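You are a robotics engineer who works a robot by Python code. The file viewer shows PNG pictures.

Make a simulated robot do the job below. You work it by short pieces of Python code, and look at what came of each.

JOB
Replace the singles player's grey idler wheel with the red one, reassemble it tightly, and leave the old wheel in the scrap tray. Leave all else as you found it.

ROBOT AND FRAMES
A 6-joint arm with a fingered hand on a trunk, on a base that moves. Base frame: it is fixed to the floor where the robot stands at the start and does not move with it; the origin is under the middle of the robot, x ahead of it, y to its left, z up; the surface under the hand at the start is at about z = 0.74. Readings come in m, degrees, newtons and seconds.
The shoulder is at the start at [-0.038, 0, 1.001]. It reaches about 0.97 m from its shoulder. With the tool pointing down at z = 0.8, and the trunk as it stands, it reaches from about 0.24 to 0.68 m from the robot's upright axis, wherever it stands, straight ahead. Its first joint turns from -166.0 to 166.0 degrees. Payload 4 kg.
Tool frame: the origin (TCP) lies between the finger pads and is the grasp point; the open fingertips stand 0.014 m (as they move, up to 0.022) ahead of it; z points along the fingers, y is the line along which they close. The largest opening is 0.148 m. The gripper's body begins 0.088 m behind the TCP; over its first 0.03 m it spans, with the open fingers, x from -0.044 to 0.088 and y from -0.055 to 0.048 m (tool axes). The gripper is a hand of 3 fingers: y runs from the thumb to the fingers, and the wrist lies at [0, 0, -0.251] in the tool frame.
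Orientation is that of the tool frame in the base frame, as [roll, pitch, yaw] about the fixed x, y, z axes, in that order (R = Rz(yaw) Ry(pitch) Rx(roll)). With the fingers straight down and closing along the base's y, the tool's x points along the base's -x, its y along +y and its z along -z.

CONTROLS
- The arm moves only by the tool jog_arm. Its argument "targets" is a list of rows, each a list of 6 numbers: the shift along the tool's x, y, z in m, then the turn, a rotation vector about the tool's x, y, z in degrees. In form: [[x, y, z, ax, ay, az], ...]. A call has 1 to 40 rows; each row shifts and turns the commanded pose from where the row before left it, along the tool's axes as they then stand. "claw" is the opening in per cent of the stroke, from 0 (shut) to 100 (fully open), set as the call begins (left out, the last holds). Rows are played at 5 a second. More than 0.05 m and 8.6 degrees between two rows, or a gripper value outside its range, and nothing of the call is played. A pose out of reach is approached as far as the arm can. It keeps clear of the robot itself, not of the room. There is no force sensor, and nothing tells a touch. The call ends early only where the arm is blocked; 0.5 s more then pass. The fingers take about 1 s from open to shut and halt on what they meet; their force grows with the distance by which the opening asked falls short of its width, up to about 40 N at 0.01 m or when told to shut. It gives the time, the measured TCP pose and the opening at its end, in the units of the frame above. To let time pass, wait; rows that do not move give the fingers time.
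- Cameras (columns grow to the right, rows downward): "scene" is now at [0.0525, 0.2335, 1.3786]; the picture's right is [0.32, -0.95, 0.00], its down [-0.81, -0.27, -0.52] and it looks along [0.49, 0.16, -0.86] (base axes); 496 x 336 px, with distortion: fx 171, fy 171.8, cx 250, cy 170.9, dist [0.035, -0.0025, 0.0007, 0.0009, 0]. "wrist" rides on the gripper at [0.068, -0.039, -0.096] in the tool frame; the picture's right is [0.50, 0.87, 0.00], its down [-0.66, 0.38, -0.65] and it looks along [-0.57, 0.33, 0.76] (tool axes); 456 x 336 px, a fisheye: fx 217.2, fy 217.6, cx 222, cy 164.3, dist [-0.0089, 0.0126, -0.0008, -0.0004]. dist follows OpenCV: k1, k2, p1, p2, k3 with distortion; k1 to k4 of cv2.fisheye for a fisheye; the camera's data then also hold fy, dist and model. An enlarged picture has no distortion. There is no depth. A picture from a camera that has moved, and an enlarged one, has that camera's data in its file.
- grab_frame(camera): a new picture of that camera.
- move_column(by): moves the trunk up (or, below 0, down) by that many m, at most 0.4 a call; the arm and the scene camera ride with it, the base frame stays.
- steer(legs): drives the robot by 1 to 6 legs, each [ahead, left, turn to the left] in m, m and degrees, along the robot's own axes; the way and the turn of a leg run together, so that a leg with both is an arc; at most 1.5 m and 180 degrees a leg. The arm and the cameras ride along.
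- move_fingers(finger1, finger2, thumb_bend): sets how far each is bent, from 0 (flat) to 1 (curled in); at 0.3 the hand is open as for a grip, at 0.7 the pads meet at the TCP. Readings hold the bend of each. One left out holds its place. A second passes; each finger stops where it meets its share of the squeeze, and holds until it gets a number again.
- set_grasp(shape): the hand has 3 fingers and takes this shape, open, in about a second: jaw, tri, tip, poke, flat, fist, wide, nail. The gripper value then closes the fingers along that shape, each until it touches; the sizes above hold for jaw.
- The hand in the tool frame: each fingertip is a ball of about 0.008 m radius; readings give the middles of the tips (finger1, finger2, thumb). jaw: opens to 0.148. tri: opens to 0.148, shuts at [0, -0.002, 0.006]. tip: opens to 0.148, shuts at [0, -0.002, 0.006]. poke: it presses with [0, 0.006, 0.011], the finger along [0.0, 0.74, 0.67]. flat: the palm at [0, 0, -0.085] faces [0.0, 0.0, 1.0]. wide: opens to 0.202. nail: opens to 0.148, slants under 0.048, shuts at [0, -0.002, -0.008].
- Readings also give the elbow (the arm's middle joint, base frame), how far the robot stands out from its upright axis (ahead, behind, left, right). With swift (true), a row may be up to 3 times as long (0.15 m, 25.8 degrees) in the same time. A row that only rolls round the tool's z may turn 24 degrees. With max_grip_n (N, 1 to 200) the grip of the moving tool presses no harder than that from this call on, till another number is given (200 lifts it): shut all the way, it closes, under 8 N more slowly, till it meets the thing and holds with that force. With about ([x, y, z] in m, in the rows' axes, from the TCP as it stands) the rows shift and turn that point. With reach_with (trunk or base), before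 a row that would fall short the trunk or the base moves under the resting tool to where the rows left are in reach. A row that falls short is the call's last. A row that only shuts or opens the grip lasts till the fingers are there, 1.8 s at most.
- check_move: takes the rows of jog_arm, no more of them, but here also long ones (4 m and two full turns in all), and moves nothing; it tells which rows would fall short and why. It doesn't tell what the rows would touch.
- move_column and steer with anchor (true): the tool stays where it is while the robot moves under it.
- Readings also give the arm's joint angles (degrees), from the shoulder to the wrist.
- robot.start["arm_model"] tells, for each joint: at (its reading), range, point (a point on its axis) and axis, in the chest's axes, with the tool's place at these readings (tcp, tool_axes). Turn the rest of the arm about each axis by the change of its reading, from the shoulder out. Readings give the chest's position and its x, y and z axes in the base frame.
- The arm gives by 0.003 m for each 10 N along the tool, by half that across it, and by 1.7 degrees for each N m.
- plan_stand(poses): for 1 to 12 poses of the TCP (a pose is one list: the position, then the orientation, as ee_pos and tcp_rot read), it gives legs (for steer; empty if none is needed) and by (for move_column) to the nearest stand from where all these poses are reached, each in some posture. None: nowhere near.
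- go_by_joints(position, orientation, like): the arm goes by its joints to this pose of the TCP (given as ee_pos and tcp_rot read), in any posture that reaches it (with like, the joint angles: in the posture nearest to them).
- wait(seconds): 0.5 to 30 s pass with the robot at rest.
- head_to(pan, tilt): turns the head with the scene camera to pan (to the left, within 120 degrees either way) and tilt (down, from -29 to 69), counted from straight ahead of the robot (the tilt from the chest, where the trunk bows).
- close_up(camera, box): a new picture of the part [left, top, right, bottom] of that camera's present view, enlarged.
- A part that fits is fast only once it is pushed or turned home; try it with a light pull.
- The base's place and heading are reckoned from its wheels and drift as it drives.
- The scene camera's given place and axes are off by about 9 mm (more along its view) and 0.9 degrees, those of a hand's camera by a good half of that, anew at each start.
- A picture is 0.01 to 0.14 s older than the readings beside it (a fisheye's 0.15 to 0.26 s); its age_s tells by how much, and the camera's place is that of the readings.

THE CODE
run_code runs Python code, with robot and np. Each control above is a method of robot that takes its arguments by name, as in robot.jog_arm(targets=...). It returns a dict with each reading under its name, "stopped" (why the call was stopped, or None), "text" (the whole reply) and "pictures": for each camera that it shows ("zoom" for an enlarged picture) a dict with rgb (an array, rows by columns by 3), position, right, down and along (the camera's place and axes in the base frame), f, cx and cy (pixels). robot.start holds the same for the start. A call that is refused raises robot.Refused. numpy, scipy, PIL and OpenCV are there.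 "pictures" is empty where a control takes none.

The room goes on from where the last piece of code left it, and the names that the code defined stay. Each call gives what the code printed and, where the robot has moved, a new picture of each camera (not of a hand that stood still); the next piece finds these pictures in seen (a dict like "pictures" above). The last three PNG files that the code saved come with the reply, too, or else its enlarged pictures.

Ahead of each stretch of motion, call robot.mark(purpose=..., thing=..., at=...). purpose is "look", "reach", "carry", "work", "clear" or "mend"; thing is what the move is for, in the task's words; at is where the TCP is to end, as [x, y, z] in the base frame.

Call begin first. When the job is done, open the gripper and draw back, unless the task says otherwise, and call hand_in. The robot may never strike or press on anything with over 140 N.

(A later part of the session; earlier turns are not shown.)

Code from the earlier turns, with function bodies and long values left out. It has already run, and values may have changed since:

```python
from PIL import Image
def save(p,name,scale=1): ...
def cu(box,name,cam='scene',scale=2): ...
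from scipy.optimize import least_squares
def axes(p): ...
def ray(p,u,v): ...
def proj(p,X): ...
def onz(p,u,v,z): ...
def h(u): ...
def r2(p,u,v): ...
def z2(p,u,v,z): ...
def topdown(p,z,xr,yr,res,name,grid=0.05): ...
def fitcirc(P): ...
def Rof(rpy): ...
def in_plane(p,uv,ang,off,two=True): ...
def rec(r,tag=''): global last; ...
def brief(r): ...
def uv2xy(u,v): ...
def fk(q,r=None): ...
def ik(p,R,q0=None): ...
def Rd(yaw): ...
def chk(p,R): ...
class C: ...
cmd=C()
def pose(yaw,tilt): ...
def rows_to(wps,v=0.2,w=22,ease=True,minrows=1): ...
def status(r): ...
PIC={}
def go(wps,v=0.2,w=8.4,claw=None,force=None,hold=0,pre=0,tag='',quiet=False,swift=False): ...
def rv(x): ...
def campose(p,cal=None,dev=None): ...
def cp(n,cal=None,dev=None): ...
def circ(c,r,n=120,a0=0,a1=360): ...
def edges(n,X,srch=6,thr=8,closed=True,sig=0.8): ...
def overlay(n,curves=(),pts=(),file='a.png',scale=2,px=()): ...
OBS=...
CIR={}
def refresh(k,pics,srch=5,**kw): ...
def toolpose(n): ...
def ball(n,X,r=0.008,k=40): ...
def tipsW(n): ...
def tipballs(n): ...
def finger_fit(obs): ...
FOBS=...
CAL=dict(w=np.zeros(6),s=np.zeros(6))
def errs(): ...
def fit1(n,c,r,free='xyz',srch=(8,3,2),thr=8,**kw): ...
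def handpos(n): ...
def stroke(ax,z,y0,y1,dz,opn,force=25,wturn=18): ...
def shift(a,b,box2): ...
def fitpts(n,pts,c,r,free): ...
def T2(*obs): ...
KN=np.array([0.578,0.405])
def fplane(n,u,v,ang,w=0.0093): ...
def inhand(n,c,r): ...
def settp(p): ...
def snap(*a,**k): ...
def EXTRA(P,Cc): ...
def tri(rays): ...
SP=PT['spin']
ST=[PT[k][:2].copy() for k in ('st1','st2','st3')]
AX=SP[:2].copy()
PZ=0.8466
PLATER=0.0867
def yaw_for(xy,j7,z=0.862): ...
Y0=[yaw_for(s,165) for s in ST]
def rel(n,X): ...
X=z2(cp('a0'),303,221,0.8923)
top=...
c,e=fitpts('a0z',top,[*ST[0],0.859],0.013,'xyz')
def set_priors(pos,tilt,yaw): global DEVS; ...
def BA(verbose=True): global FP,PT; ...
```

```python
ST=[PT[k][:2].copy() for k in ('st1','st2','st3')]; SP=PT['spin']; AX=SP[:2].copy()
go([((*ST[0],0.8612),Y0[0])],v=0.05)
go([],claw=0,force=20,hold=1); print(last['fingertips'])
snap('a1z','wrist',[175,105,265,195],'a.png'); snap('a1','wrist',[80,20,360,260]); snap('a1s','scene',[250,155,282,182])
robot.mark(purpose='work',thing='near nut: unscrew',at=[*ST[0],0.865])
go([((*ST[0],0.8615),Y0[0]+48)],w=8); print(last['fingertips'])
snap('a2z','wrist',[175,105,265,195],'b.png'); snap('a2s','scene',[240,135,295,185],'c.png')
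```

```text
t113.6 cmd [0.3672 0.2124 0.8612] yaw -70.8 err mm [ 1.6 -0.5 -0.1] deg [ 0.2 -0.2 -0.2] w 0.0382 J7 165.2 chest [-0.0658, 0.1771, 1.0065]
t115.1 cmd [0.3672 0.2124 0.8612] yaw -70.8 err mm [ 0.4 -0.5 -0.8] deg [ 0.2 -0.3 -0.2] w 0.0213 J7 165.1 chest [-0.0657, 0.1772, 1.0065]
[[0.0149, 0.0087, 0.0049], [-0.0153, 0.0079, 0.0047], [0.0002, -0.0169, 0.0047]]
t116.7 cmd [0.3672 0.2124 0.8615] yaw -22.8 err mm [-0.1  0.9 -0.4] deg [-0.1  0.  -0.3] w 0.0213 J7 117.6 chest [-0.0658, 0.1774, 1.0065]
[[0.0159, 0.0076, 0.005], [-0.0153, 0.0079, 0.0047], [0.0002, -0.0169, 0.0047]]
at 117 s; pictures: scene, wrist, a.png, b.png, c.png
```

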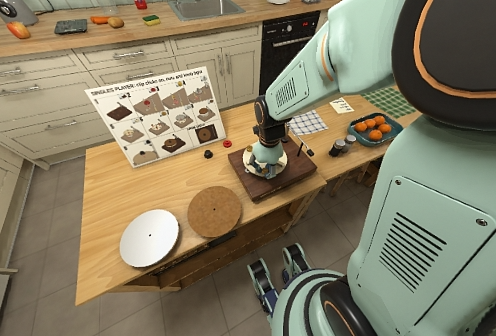

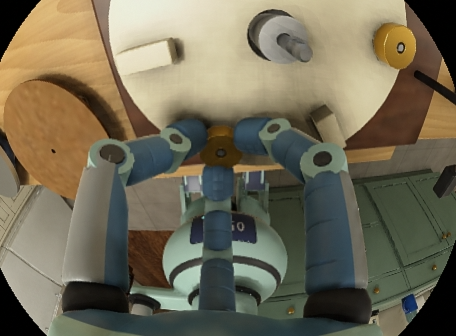

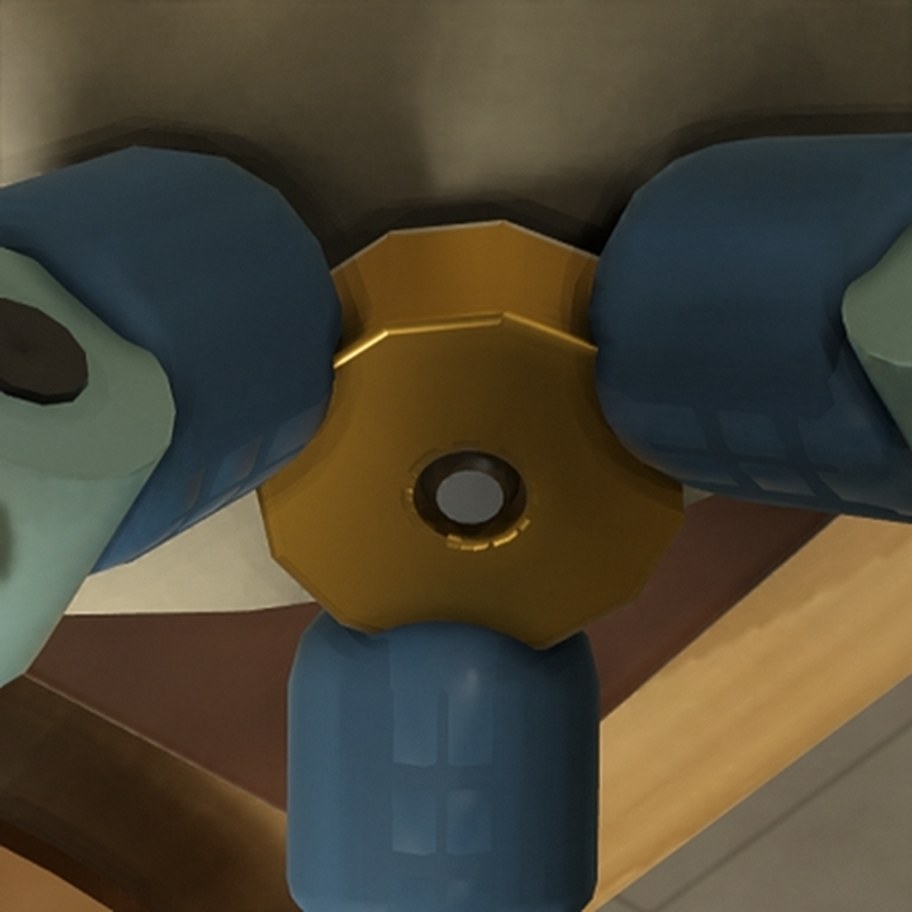

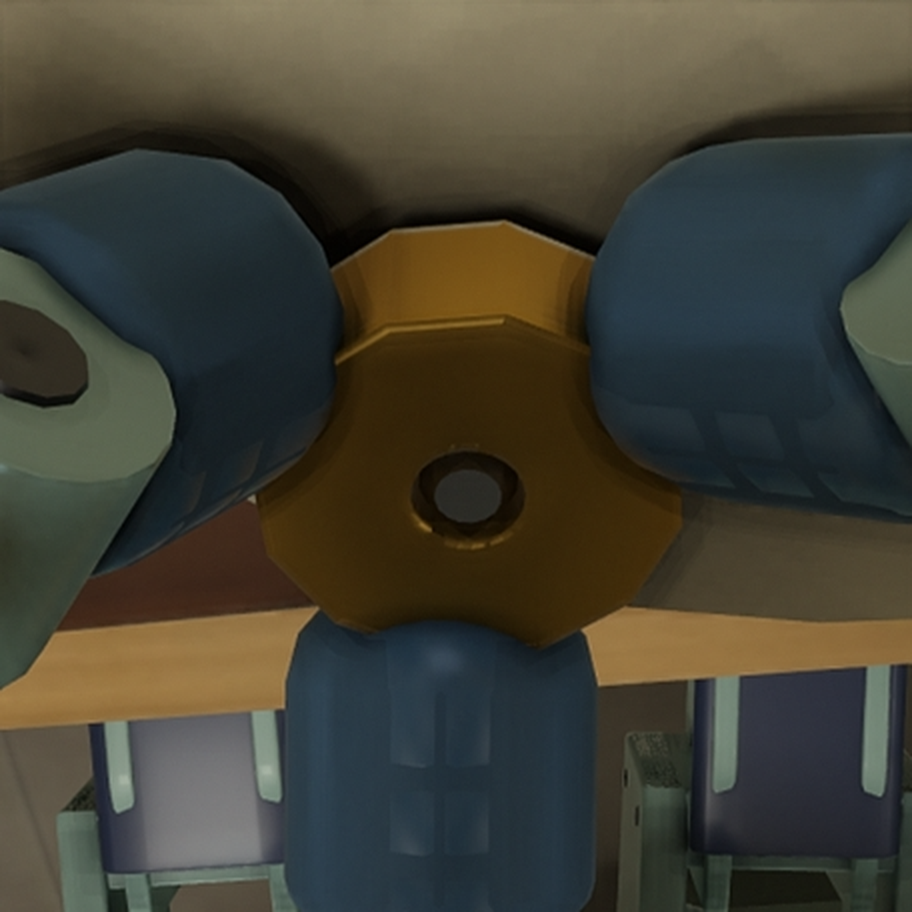

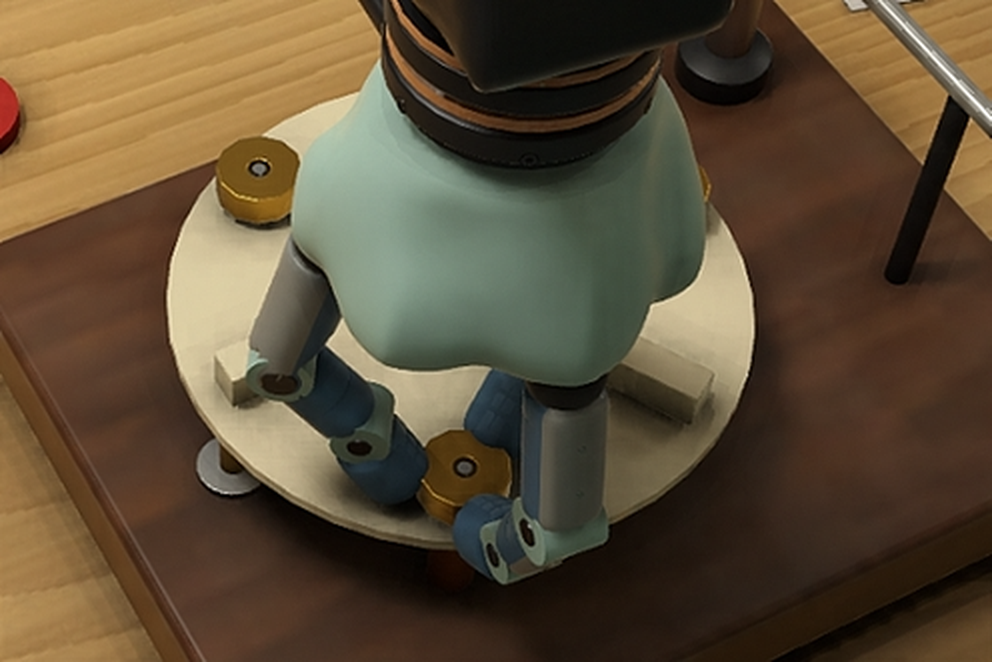

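```python
def montage(names,file,crop=None,gain=1.0,scale=1):
    A=np.hstack([PIC[n]['rgb'] if crop is None else PIC[n]['rgb'][crop[1]:crop[3],crop[0]:crop[2]] for n in names]); A=np.clip(A*gain,0,255).astype(np.uint8)
    Image.fromarray(A).resize((int(A.shape[1]*scale),int(A.shape[0]*scale)),Image.BICUBIC).save(file)
def nsnap(t):
    snap(t+'z','wrist',[175,105,265,195]); snap(t,'wrist',[20,0,440,300]); snap(t+'s','scene',[240,135,295,185])
go([((*ST[0],0.8630),Y0[0]+330)],w=18,swift=True); nsnap('a3')
stroke(ST[0],0.8612,Y0[0],Y0[0]+330,0.003,24,force=15); nsnap('a4')
montage(['a2z','a3z','a4z'],'a.png',gain=1.5); montage(['a3s','a4s'],'b.png',scale=1.3); save(PIC['a4'],'c.png',2)
```

```text
t120.3 cmd [0.3672 0.2124 0.863 ] yaw 259.2 err mm [ 1.9 -0.1 -1.4] deg [0.  0.1 0. ] w 0.0208 J7 -165.1 chest [-0.0654, 0.1776, 1.0066]
t130.7 cmd [0.3672 0.2124 0.8642] yaw 259.2 err mm [ 0.1 -0.5 -1.1] deg [-0.1 -0.1  0.1] w 0.0213 J7 -165.1 chest [-0.0657, 0.1768, 1.0065]
at 131 s; pictures: scene, wrist, a.png, b.png, c.png
```

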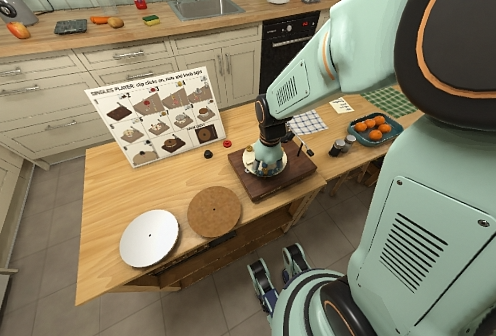

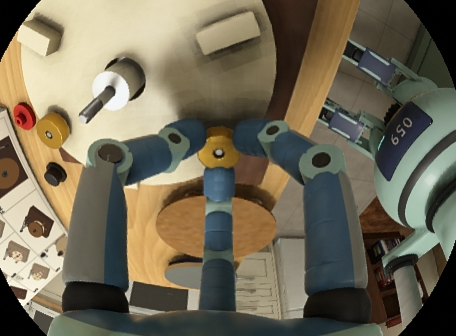

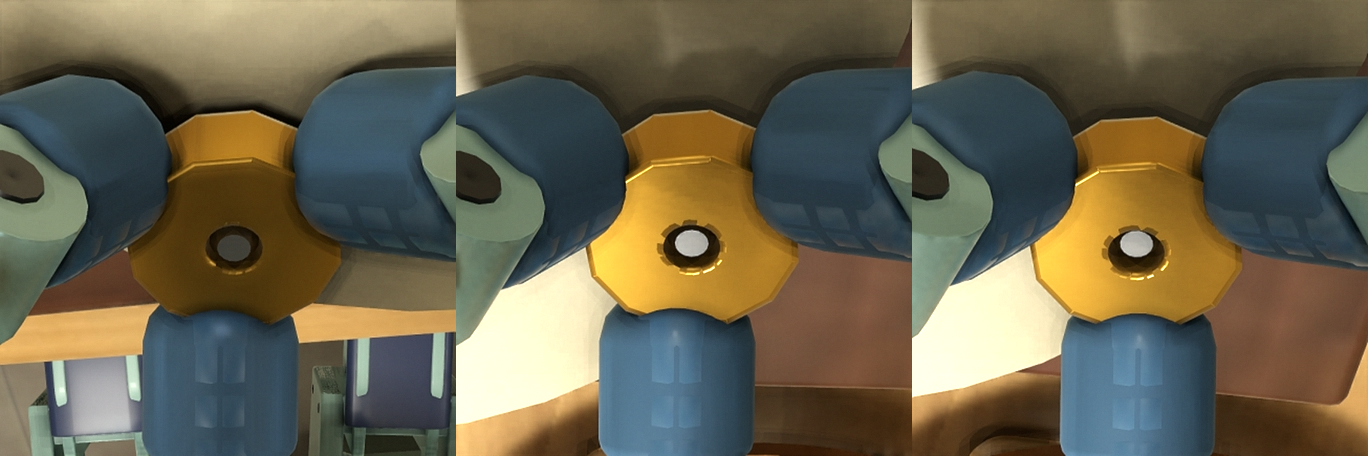

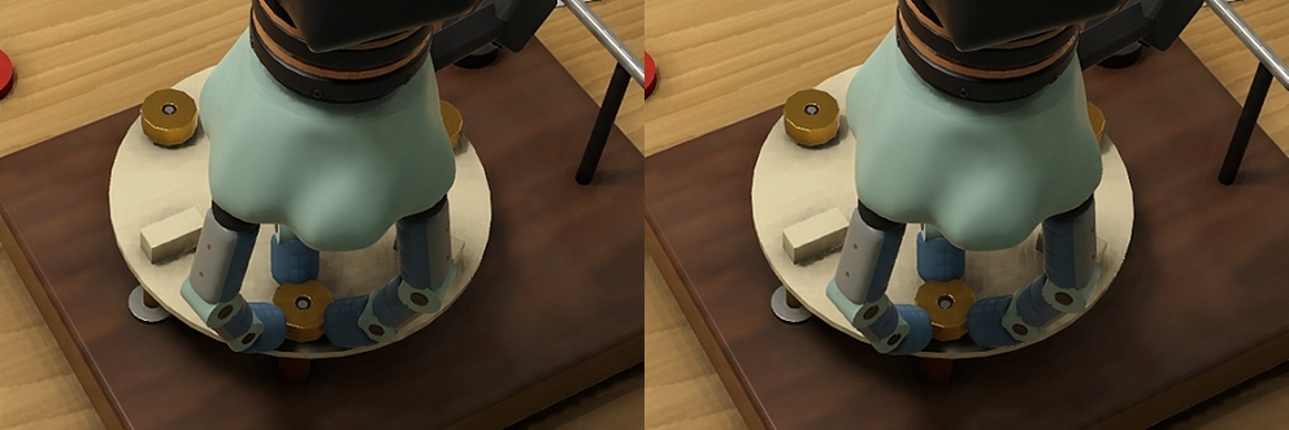

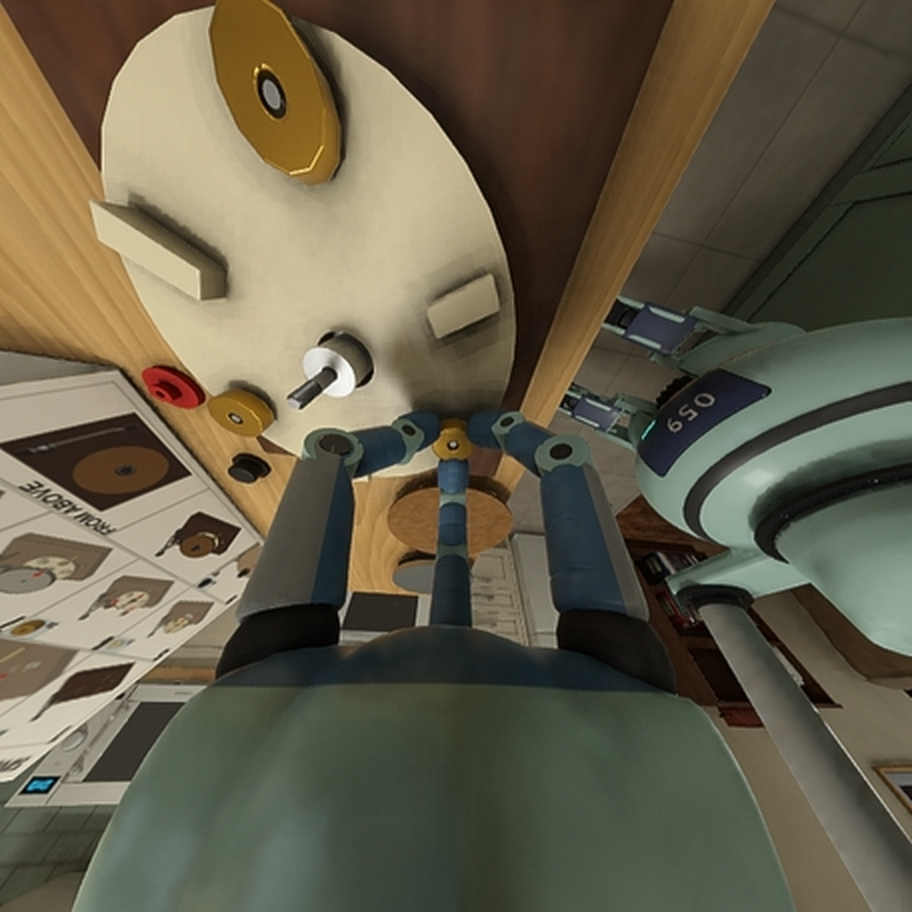

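```python
def handz(n):
    c,r,e,k=fit1(n,[*AX,PZ],PLATER,srch=(8,4,2),n_=0) if False else fit1(n,[*AX,PZ],PLATER,srch=(8,4,2))
    return (toolpose(n)[0]+np.r_[AX,PZ]-c).round(4),e,k
for t in ('a3','a4'): print(t,PIC[t]['cmd'][0],handz(t))
stroke(ST[0],0.8615,Y0[0],Y0[0]+330,0.0035,24,force=12); nsnap('a5'); print(handz('a5'),last['fingertips'])
montage(['a3z','a4z','a5z'],'a.png',gain=1.3)
```

```text
a3 [0.3672 0.2124 0.863 ] (array([0.3657, 0.2041, 0.8607]), 0.07, 84)
a4 [0.3672 0.2124 0.8642] (array([0.3667, 0.2104, 0.8621]), 0.08, 89)
t140.7 cmd [0.3672 0.2124 0.865 ] yaw 259.2 err mm [ 0.3  0.8 -1.7] deg [-0.1  0.1  0.1] w 0.0228 J7 -164.9 chest [-0.066, 0.1774, 1.0065]
(array([0.3573, 0.2011, 0.8679]), 0.31, 52) [[0.0148, 0.0091, 0.0055], [-0.0149, 0.0075, 0.006], [-0.0001, -0.0178, 0.0038]]
at 141 s; pictures: scene, wrist, a.png
```

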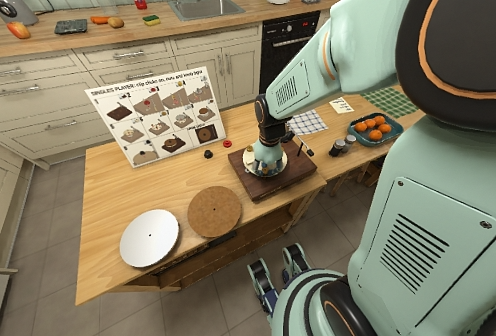

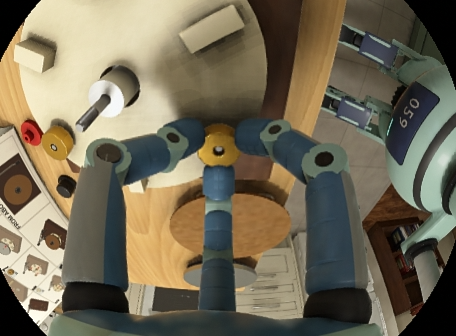

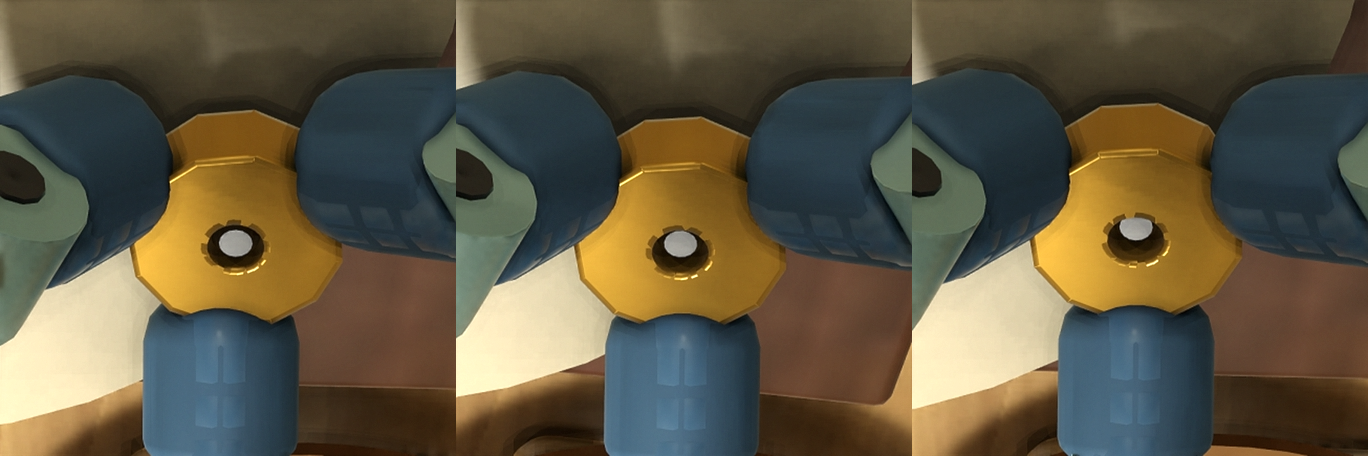

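```python
def stroke(ax,z,y0,y1,dz,opn,force=25,wturn=20,hold=1):
    go([((*ax,z),y0)],claw=opn,pre=2,w=23.5,swift=True,quiet=True)
    go([],claw=0,force=force,hold=1,quiet=True)
    go([((*ax,z+dz),y1)],w=wturn,swift=True,hold=hold)
stroke(ST[0],0.8620,Y0[0],Y0[0]+330,0.004,24,force=12,hold=2); nsnap('a6'); print(handz('a6'),last['fingertips'])
montage(['a4z','a5z','a6z'],'a.png',gain=1.3); save(PIC['a6s'],'b.png',2)
```

```text
t150.6 cmd [0.3672 0.2124 0.866 ] yaw 259.2 err mm [-0.6 -0.3  1.6] deg [-0.1  0.1 -0.1] w 0.0227 J7 -164.8 chest [-0.0659, 0.1771, 1.0065]
(array([0.3667, 0.2116, 0.8662]), 0.09, 87) [[0.0152, 0.0089, 0.0053], [-0.0164, 0.0093, 0.0052], [-0.0006, -0.019, 0.0048]]
at 151 s; pictures: scene, wrist, a.png, b.png
```

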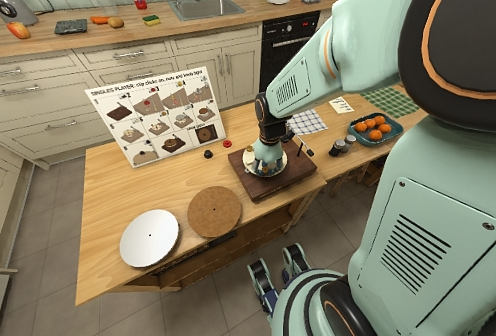

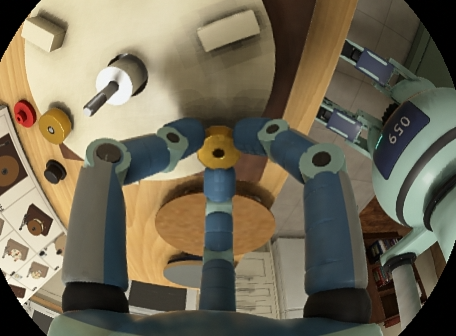

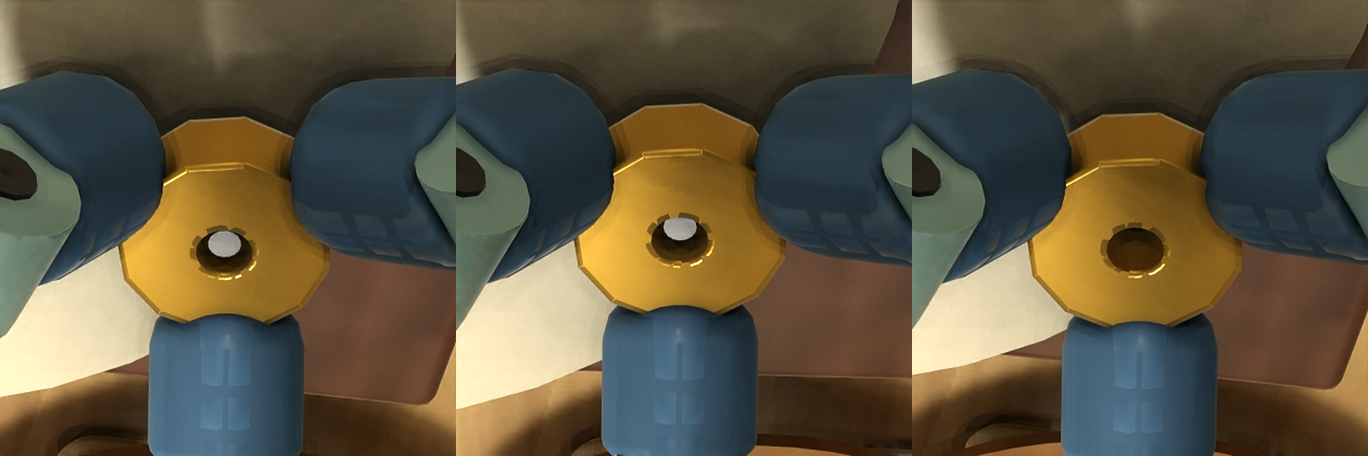

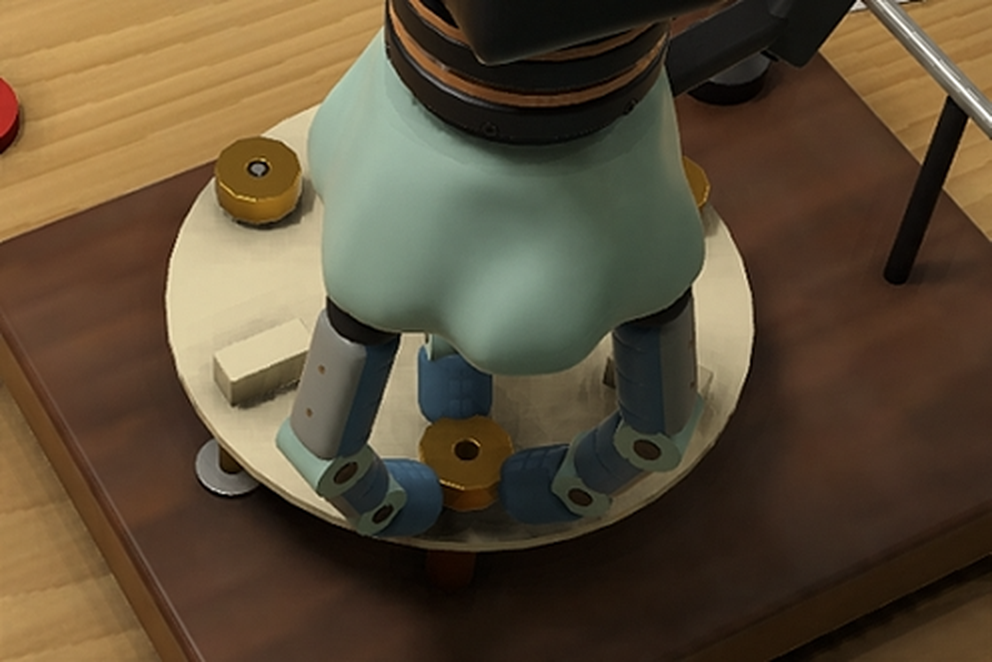

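```python
c,e=fitpts('kn1',[(211,470),(236,375),(330,275),(460,241),(600,285),(690,385),(711,470)],[*KN,0.763],0.021,'xyz'); print('knob flange bottom',c,e)
c,e=fitpts('kn1',[(258,575),(272,657),(330,720),(420,754),(515,753),(597,717),(651,652),(657,565)],[*KN,0.782],0.015,'xyz'); print('knob top',c,e)
NP=[np.array([0.515,0.395]),np.array([0.505,0.458]),np.array([0.567,0.475])]
robot.mark(purpose='carry',thing='near nut to the table',at=[*NP[0],0.776])
go([((*ST[0],0.880),cmd.yaw)],v=0.04,hold=1)
snap('a7z','wrist',[175,105,265,195],'a.png'); snap('a7s','scene',[250,150,282,182],'b.png'); print(last['fingertips'])
```

```text
knob flange bottom [0.5804 0.4067 0.7596 0.021 ] [ 0.19 -0.44  0.08  0.42 -0.17 -0.34  0.23]
knob top [0.5783 0.4053 0.7814 0.015 ] [ 0.08 -0.06 -0.03 -0.04  0.11  0.01 -0.05 -0.01]
t151.3 cmd [0.3672 0.2124 0.88  ] yaw 259.2 err mm [-1.2 -0.7  0.9] deg [-0.2 -0.1 -0.4] w 0.0227 J7 -164.8 chest [-0.066, 0.177, 1.0065]
[[0.0152, 0.0089, 0.0053], [-0.0164, 0.0093, 0.0052], [0.0004, -0.0195, 0.0056]]
at 151 s; pictures: scene, wrist, a.png, b.png
```

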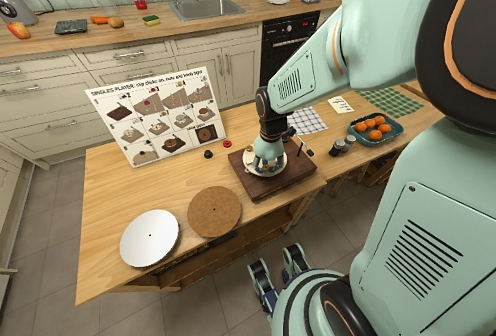

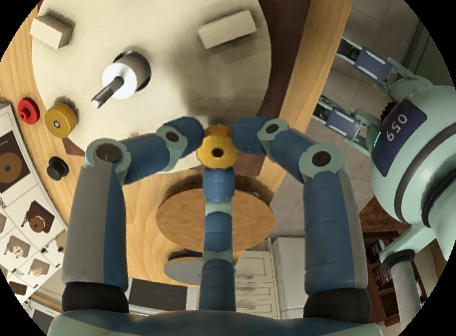

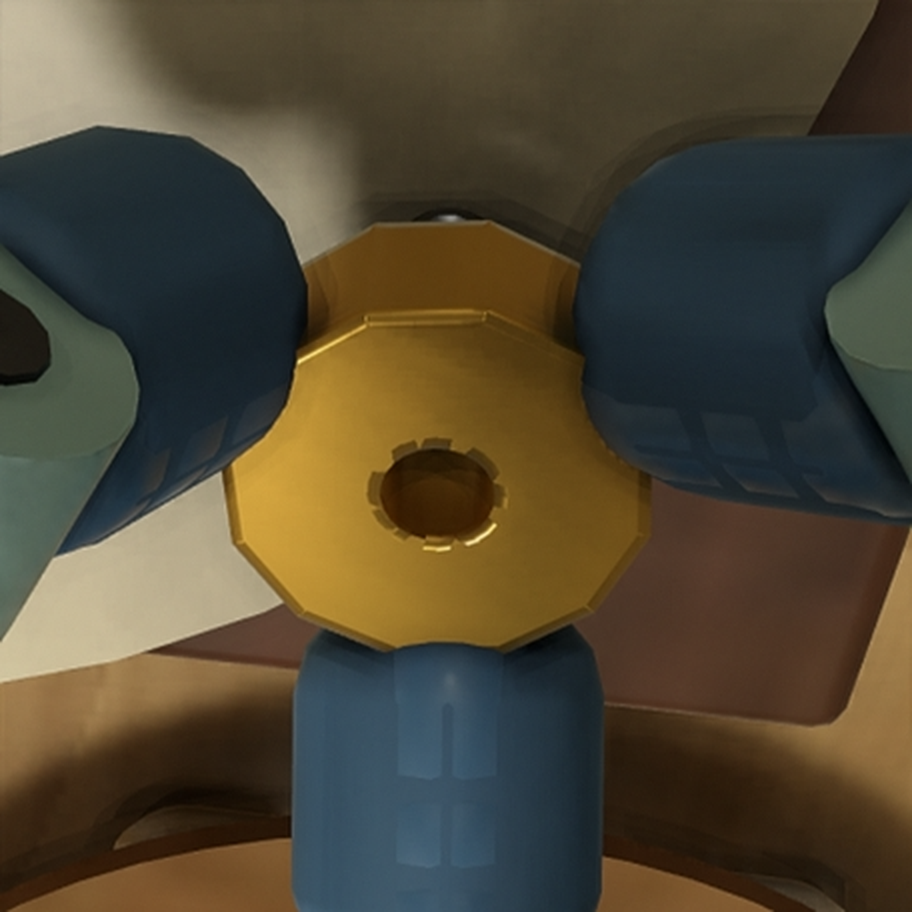

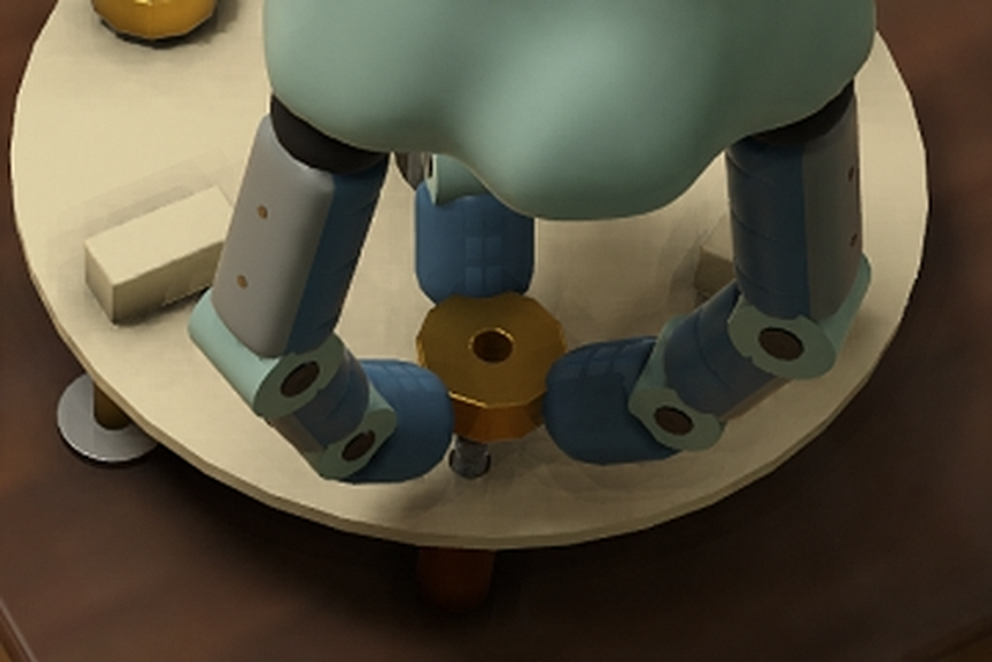

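```python
TZ=0.7607
go([((0.375,0.24,0.905),240),((0.47,0.36,0.87),150),((*NP[0],0.80),99)],v=0.2,w=18,swift=True,quiet=True)
go([((*NP[0],0.7825),99),((*NP[0],0.7745),99)],v=[0.06,0.025],hold=1)
snap('a8z','wrist',[175,105,265,195],'a.png')
robot.mark(purpose='clear',thing='near nut',at=[*NP[0],0.81])
go([],claw=26,hold=3)
snap('a9z','wrist',[175,105,265,195],'b.png'); snap('a9s','scene',[185,135,240,180],'c.png')
```

```text
t155.1 cmd [0.515  0.395  0.7745] yaw 99.0 err mm [ 0.6 -1.3  1. ] deg [ 0.2  0.1 -0.1] w 0.0224 J7 14.8 chest [-0.0659, 0.1771, 1.0065]
t156.4 cmd [0.515  0.395  0.7745] yaw 99.0 err mm [ 0.6 -1.3  1.1] deg [ 0.2  0.1 -0.1] w 0.0393 J7 14.8 chest [-0.0659, 0.1771, 1.0065]
at 156 s; pictures: scene, wrist, a.png, b.png, c.png
```

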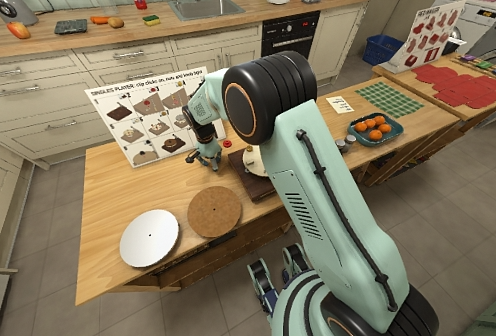

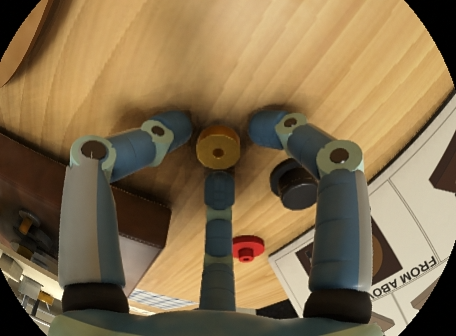

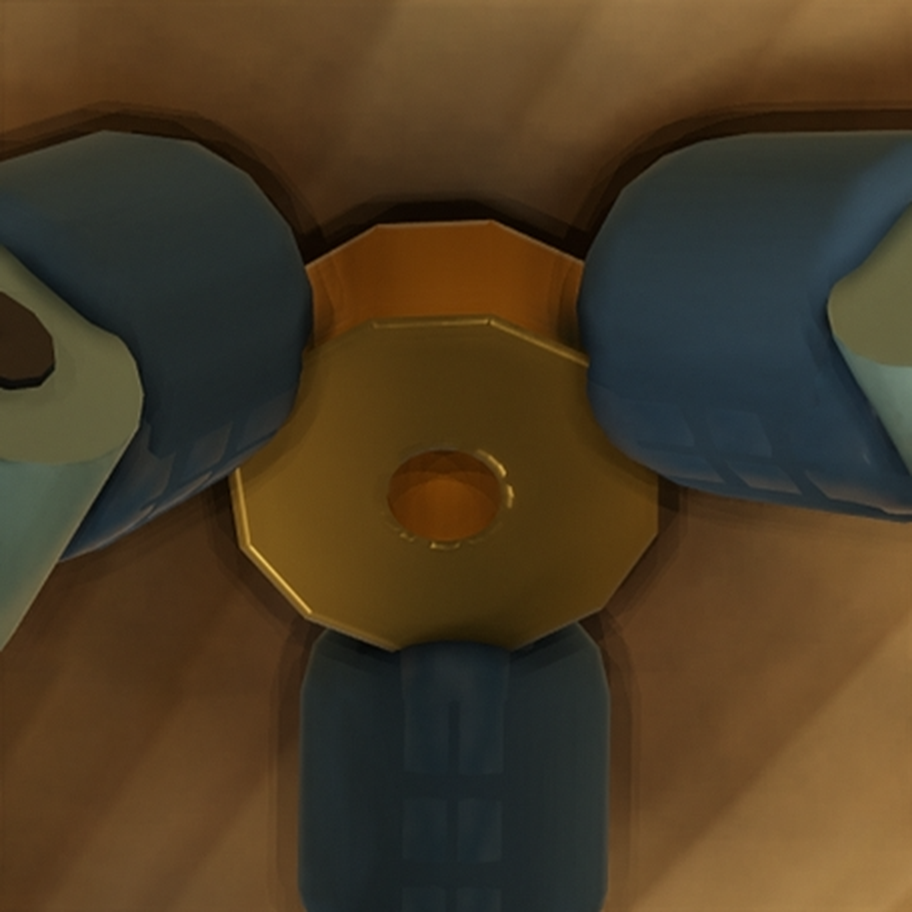

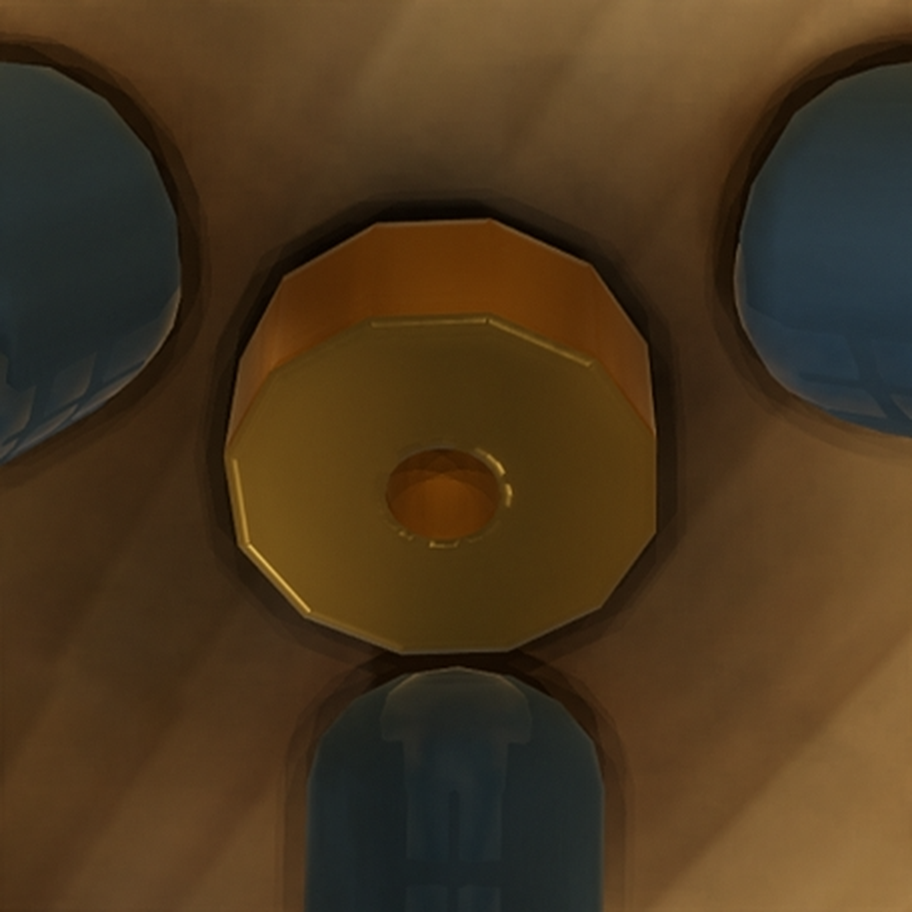

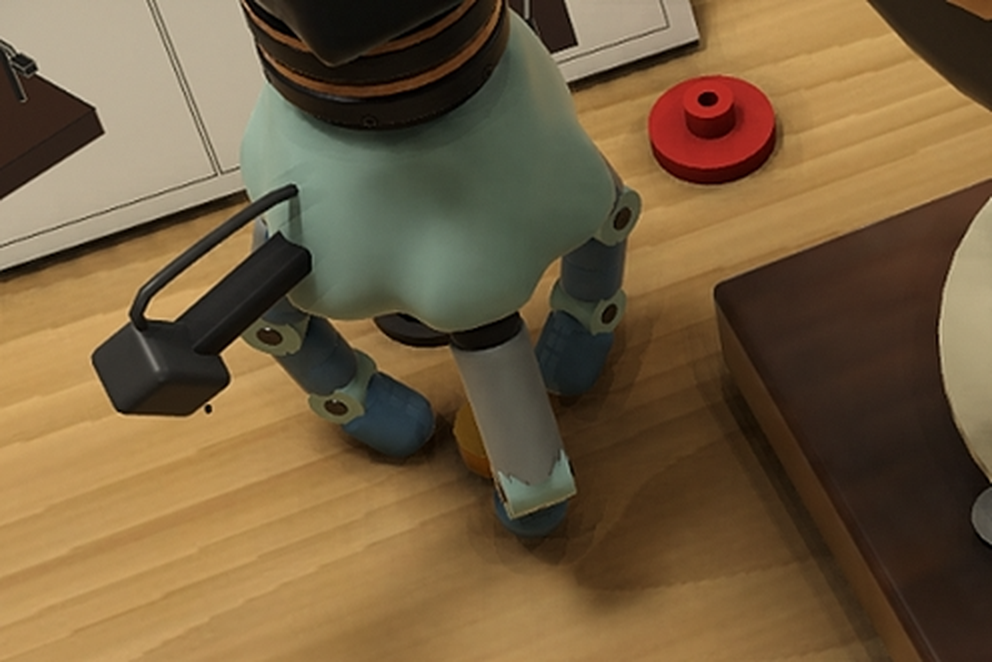

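```python
snap('u0','wrist',[0,200,75,310],'a.png')
go([((*NP[0],0.82),99)],v=0.15,quiet=True)
robot.mark(purpose='reach',thing='far-left nut',at=[*ST[1],0.861])
go([((0.51,0.36,0.885),50),((0.492,0.265,0.905),-40),((*ST[1],0.885),Y0[1])],v=0.2,w=18,swift=True,hold=2)
snap('b0z','wrist',[185,85,255,155],'b.png'); snap('b0','wrist',[20,0,440,300],'c.png'); snap('b0s','scene',[240,135,295,185])
print(handz('b0'))
```

```text
t159.9 cmd [0.4869 0.2372 0.885 ] yaw -68.7 err mm [-1.   0.2  1. ] deg [-0.2 -0.1 -0.2] w 0.0393 J7 165.5 chest [-0.0659, 0.1772, 1.0065]
(array([0.4863, 0.2373, 0.8844]), 0.17, 95)
at 160 s; pictures: scene, wrist, a.png, b.png, c.png
```

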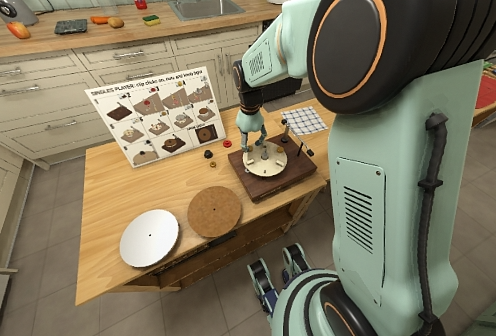

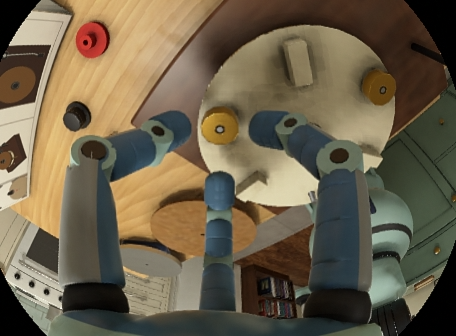

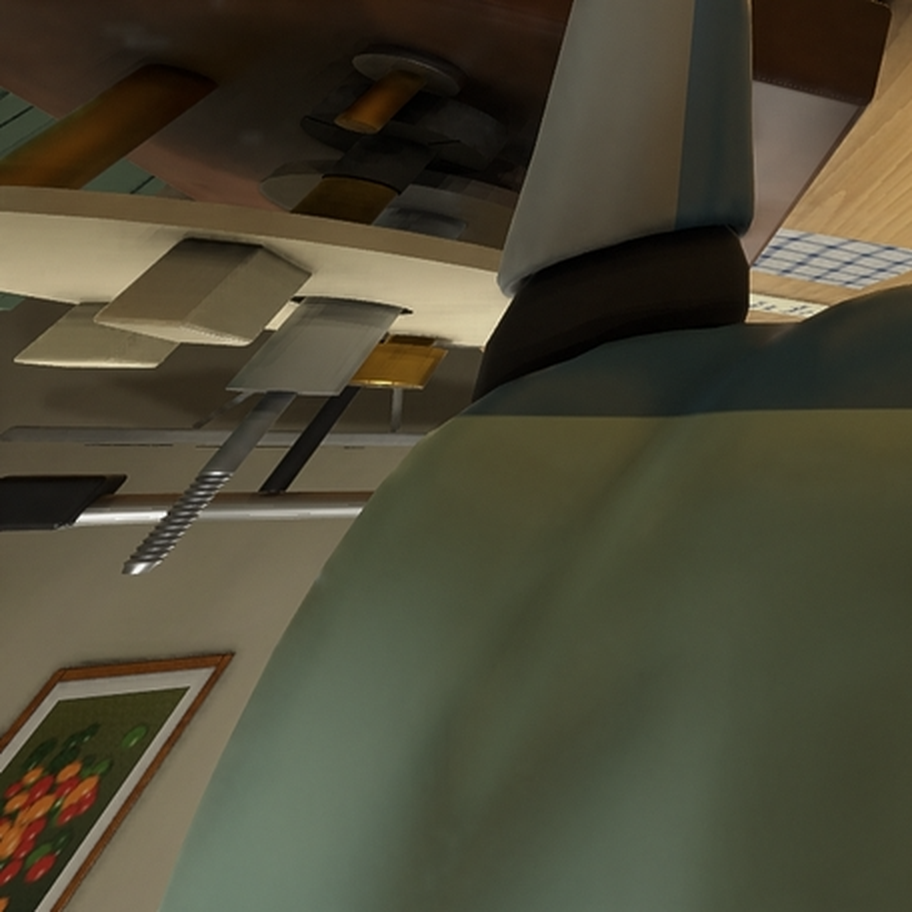

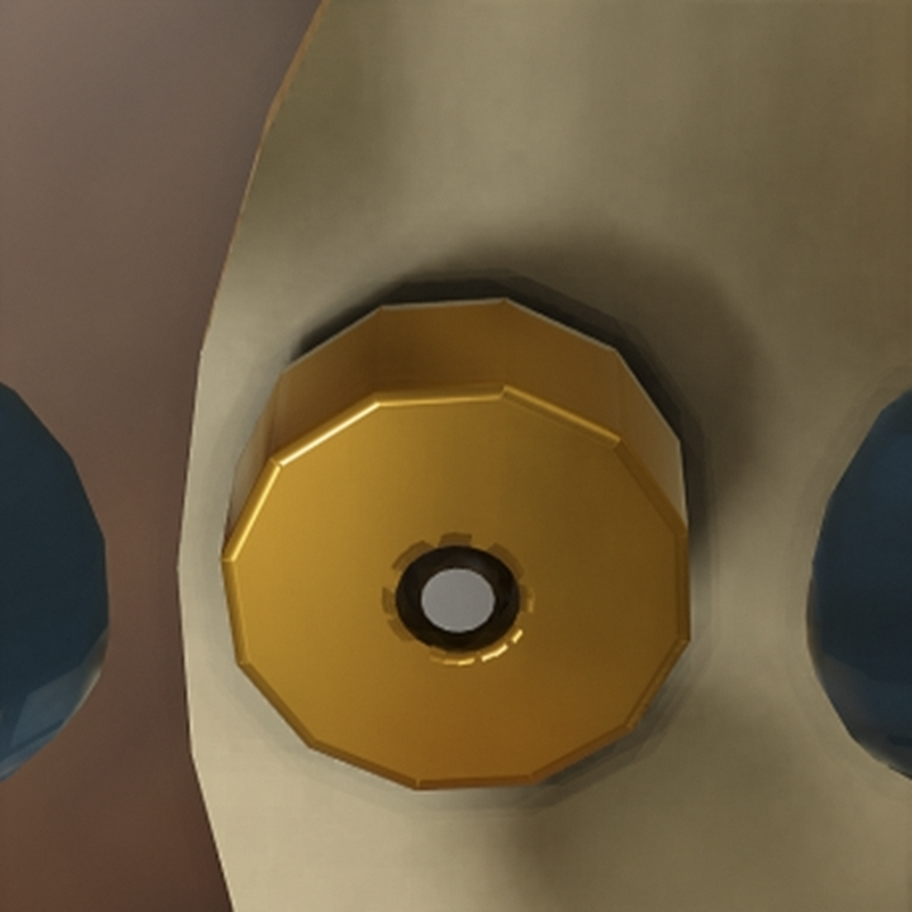

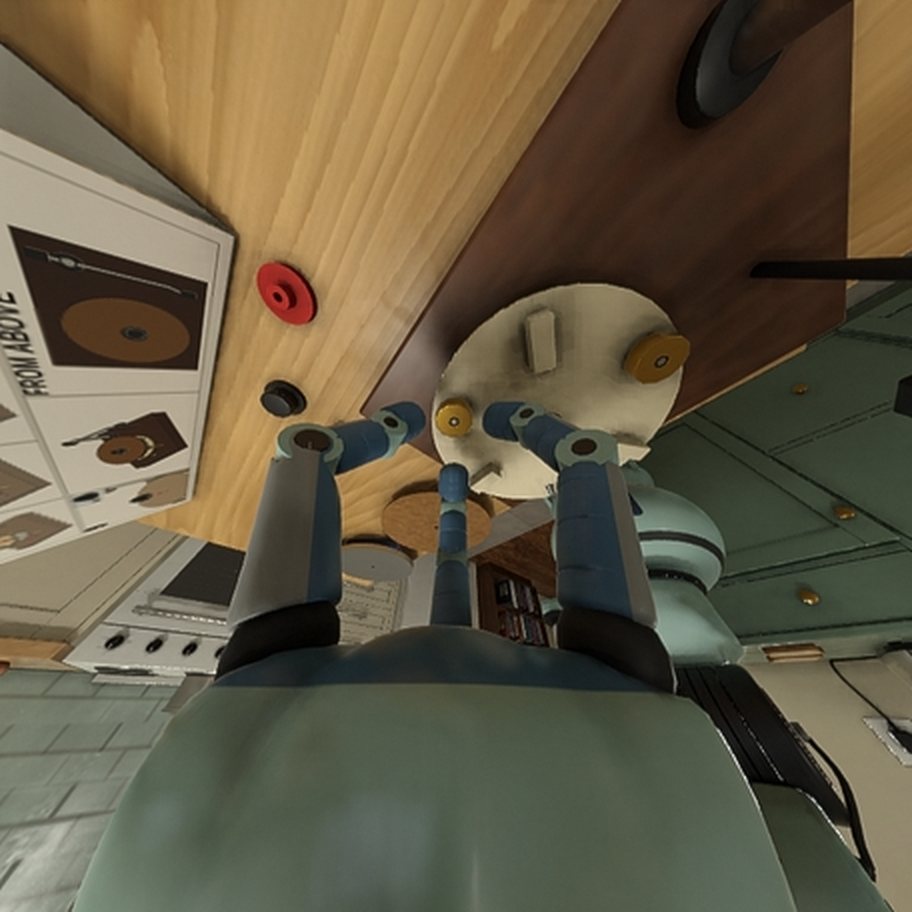

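```python
def unscrew(i,name,opn=24):
    s=ST[i]; y=Y0[i]
    go([((*s,0.8612),y)],v=0.05,quiet=True)
    go([],claw=0,force=20,hold=1,quiet=True); print(last['fingertips'])
    robot.mark(purpose='work',thing=name+': unscrew',at=[*s,0.866])
    go([((*s,0.8614),y+30),((*s,0.8625),y+330)],w=17,swift=True,hold=1); nsnap('x1')
    stroke(s,0.8612,y,y+330,0.0015,opn,force=14); nsnap('x2')
    stroke(s,0.8615,y,y+330,0.0015,opn,force=12); nsnap('x3')
    stroke(s,0.8620,y,y+165,0.004,opn,force=12,hold=2); nsnap('x4'); print(handz('x4'),last['fingertips'])
    montage(['x1z','x2z','x3z','x4z'],'a.png',crop=(60,80,400,400),gain=1.3); save(PIC['x4s'],'b.png',2)
unscrew(1,'far-left nut')
```

```text
[[0.0142, 0.0082, 0.0047], [-0.0148, 0.0079, 0.0051], [0.0006, -0.0174, 0.0057]]
t167.5 cmd [0.4869 0.2372 0.8625] yaw 261.3 err mm [ 1.  -0.9  0. ] deg [-0.1  0.2  0. ] w 0.0223 J7 -165.2 chest [-0.0657, 0.1774, 1.0065]
t177.5 cmd [0.4869 0.2372 0.8627] yaw 261.3 err mm [ 0.9 -2.6  0.4] deg [-0.1  0.2 -0.1] w 0.0202 J7 -165.1 chest [-0.0656, 0.1769, 1.0065]
t187.1 cmd [0.4869 0.2372 0.863 ] yaw 261.3 err mm [-0.4 -0.6  0.9] deg [-0.2 -0.1  0.1] w 0.0215 J7 -165.0 chest [-0.066, 0.1772, 1.0065]
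t195.1 cmd [0.4869 0.2372 0.866 ] yaw 96.3 err mm [ 0.2 -1.  -0.6] deg [-0.1  0.2  0.3] w 0.0192 J7 -0.5 chest [-0.0661, 0.1771, 1.0065]
(array([0.4857, 0.2385, 0.8646]), 0.12, 86) [[0.0158, 0.0083, 0.0067], [-0.0158, 0.0094, 0.0058], [0.0004, -0.0169, 0.006]]
at 195 s; pictures: scene, wrist, a.png, b.png
```

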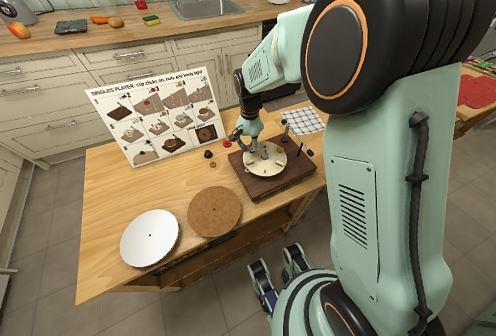

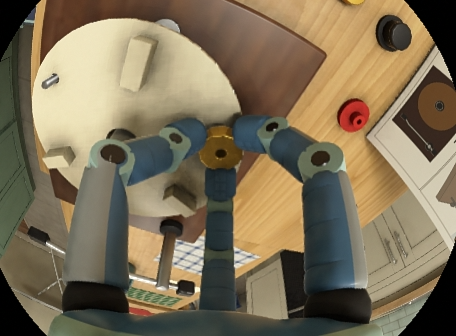

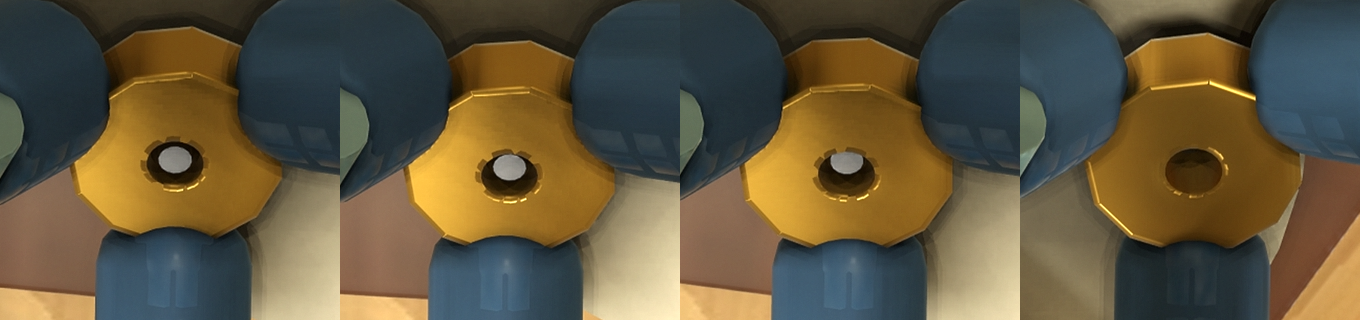

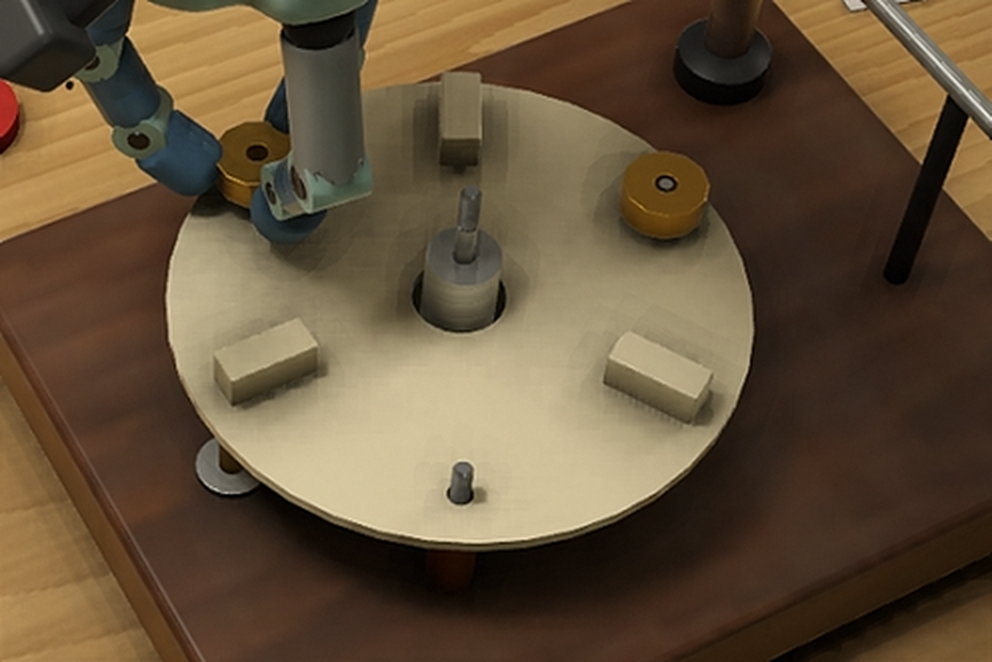

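```python
PIC['b4s']=PIC['x4s']; PIC['b4']=PIC['x4']
robot.mark(purpose='carry',thing='far-left nut to the table',at=[*NP[2],0.775])
go([((*ST[1],0.880),cmd.yaw),((0.497,0.265,0.895),97),((0.555,0.44,0.85),99),((*NP[2],0.80),99),((*NP[2],0.7825),99),((*NP[2],0.7745),99)],v=[0.04,0.15,0.2,0.2,0.07,0.025],hold=1)
snap('b8z','wrist',[175,105,265,195])
robot.mark(purpose='clear',thing='far-left nut',at=[*NP[2],0.81])
go([],claw=25,hold=3)
snap('b9z','wrist',[175,105,265,195]); montage(['b8z','b9z'],'a.png',gain=1.5)
print('bend',T2(('w4',181,366),('w5',212,630)),'head',T2(('w4',228,297),('w5',150,597),('s4',763,205)),'post foot',T2(('w4',226,358),('s4',692,248),('w5',298,522)))
print('tube at pillar',T2(('w4',122,650),('w5',478,720)))
```

```text
t198.6 cmd [0.567  0.475  0.7745] yaw 99.0 err mm [ 0.3 -1.3  1.5] deg [ 0.1 -0.1 -0.1] w 0.0199 J7 19.1 chest [-0.066, 0.177, 1.0065]
t200.1 cmd [0.567  0.475  0.7745] yaw 99.0 err mm [ 0.3 -1.5  1.3] deg [ 0.1  0.  -0.1] w 0.0395 J7 19.1 chest [-0.0659, 0.1771, 1.0065]
bend (array([0.4153, 0.0346, 0.8885]), array([0.69, 0.69])) head (array([0.391 , 0.0387, 0.8916]), array([0.89, 1.09, 1.11])) post foot (array([0.4327, 0.0396, 0.8076]), array([0.62, 0.51, 0.79]))
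tube at pillar (array([0.5236, 0.0596, 0.892 ]), array([1.32, 1.32]))
at 200 s; pictures: scene, wrist, a.png
```

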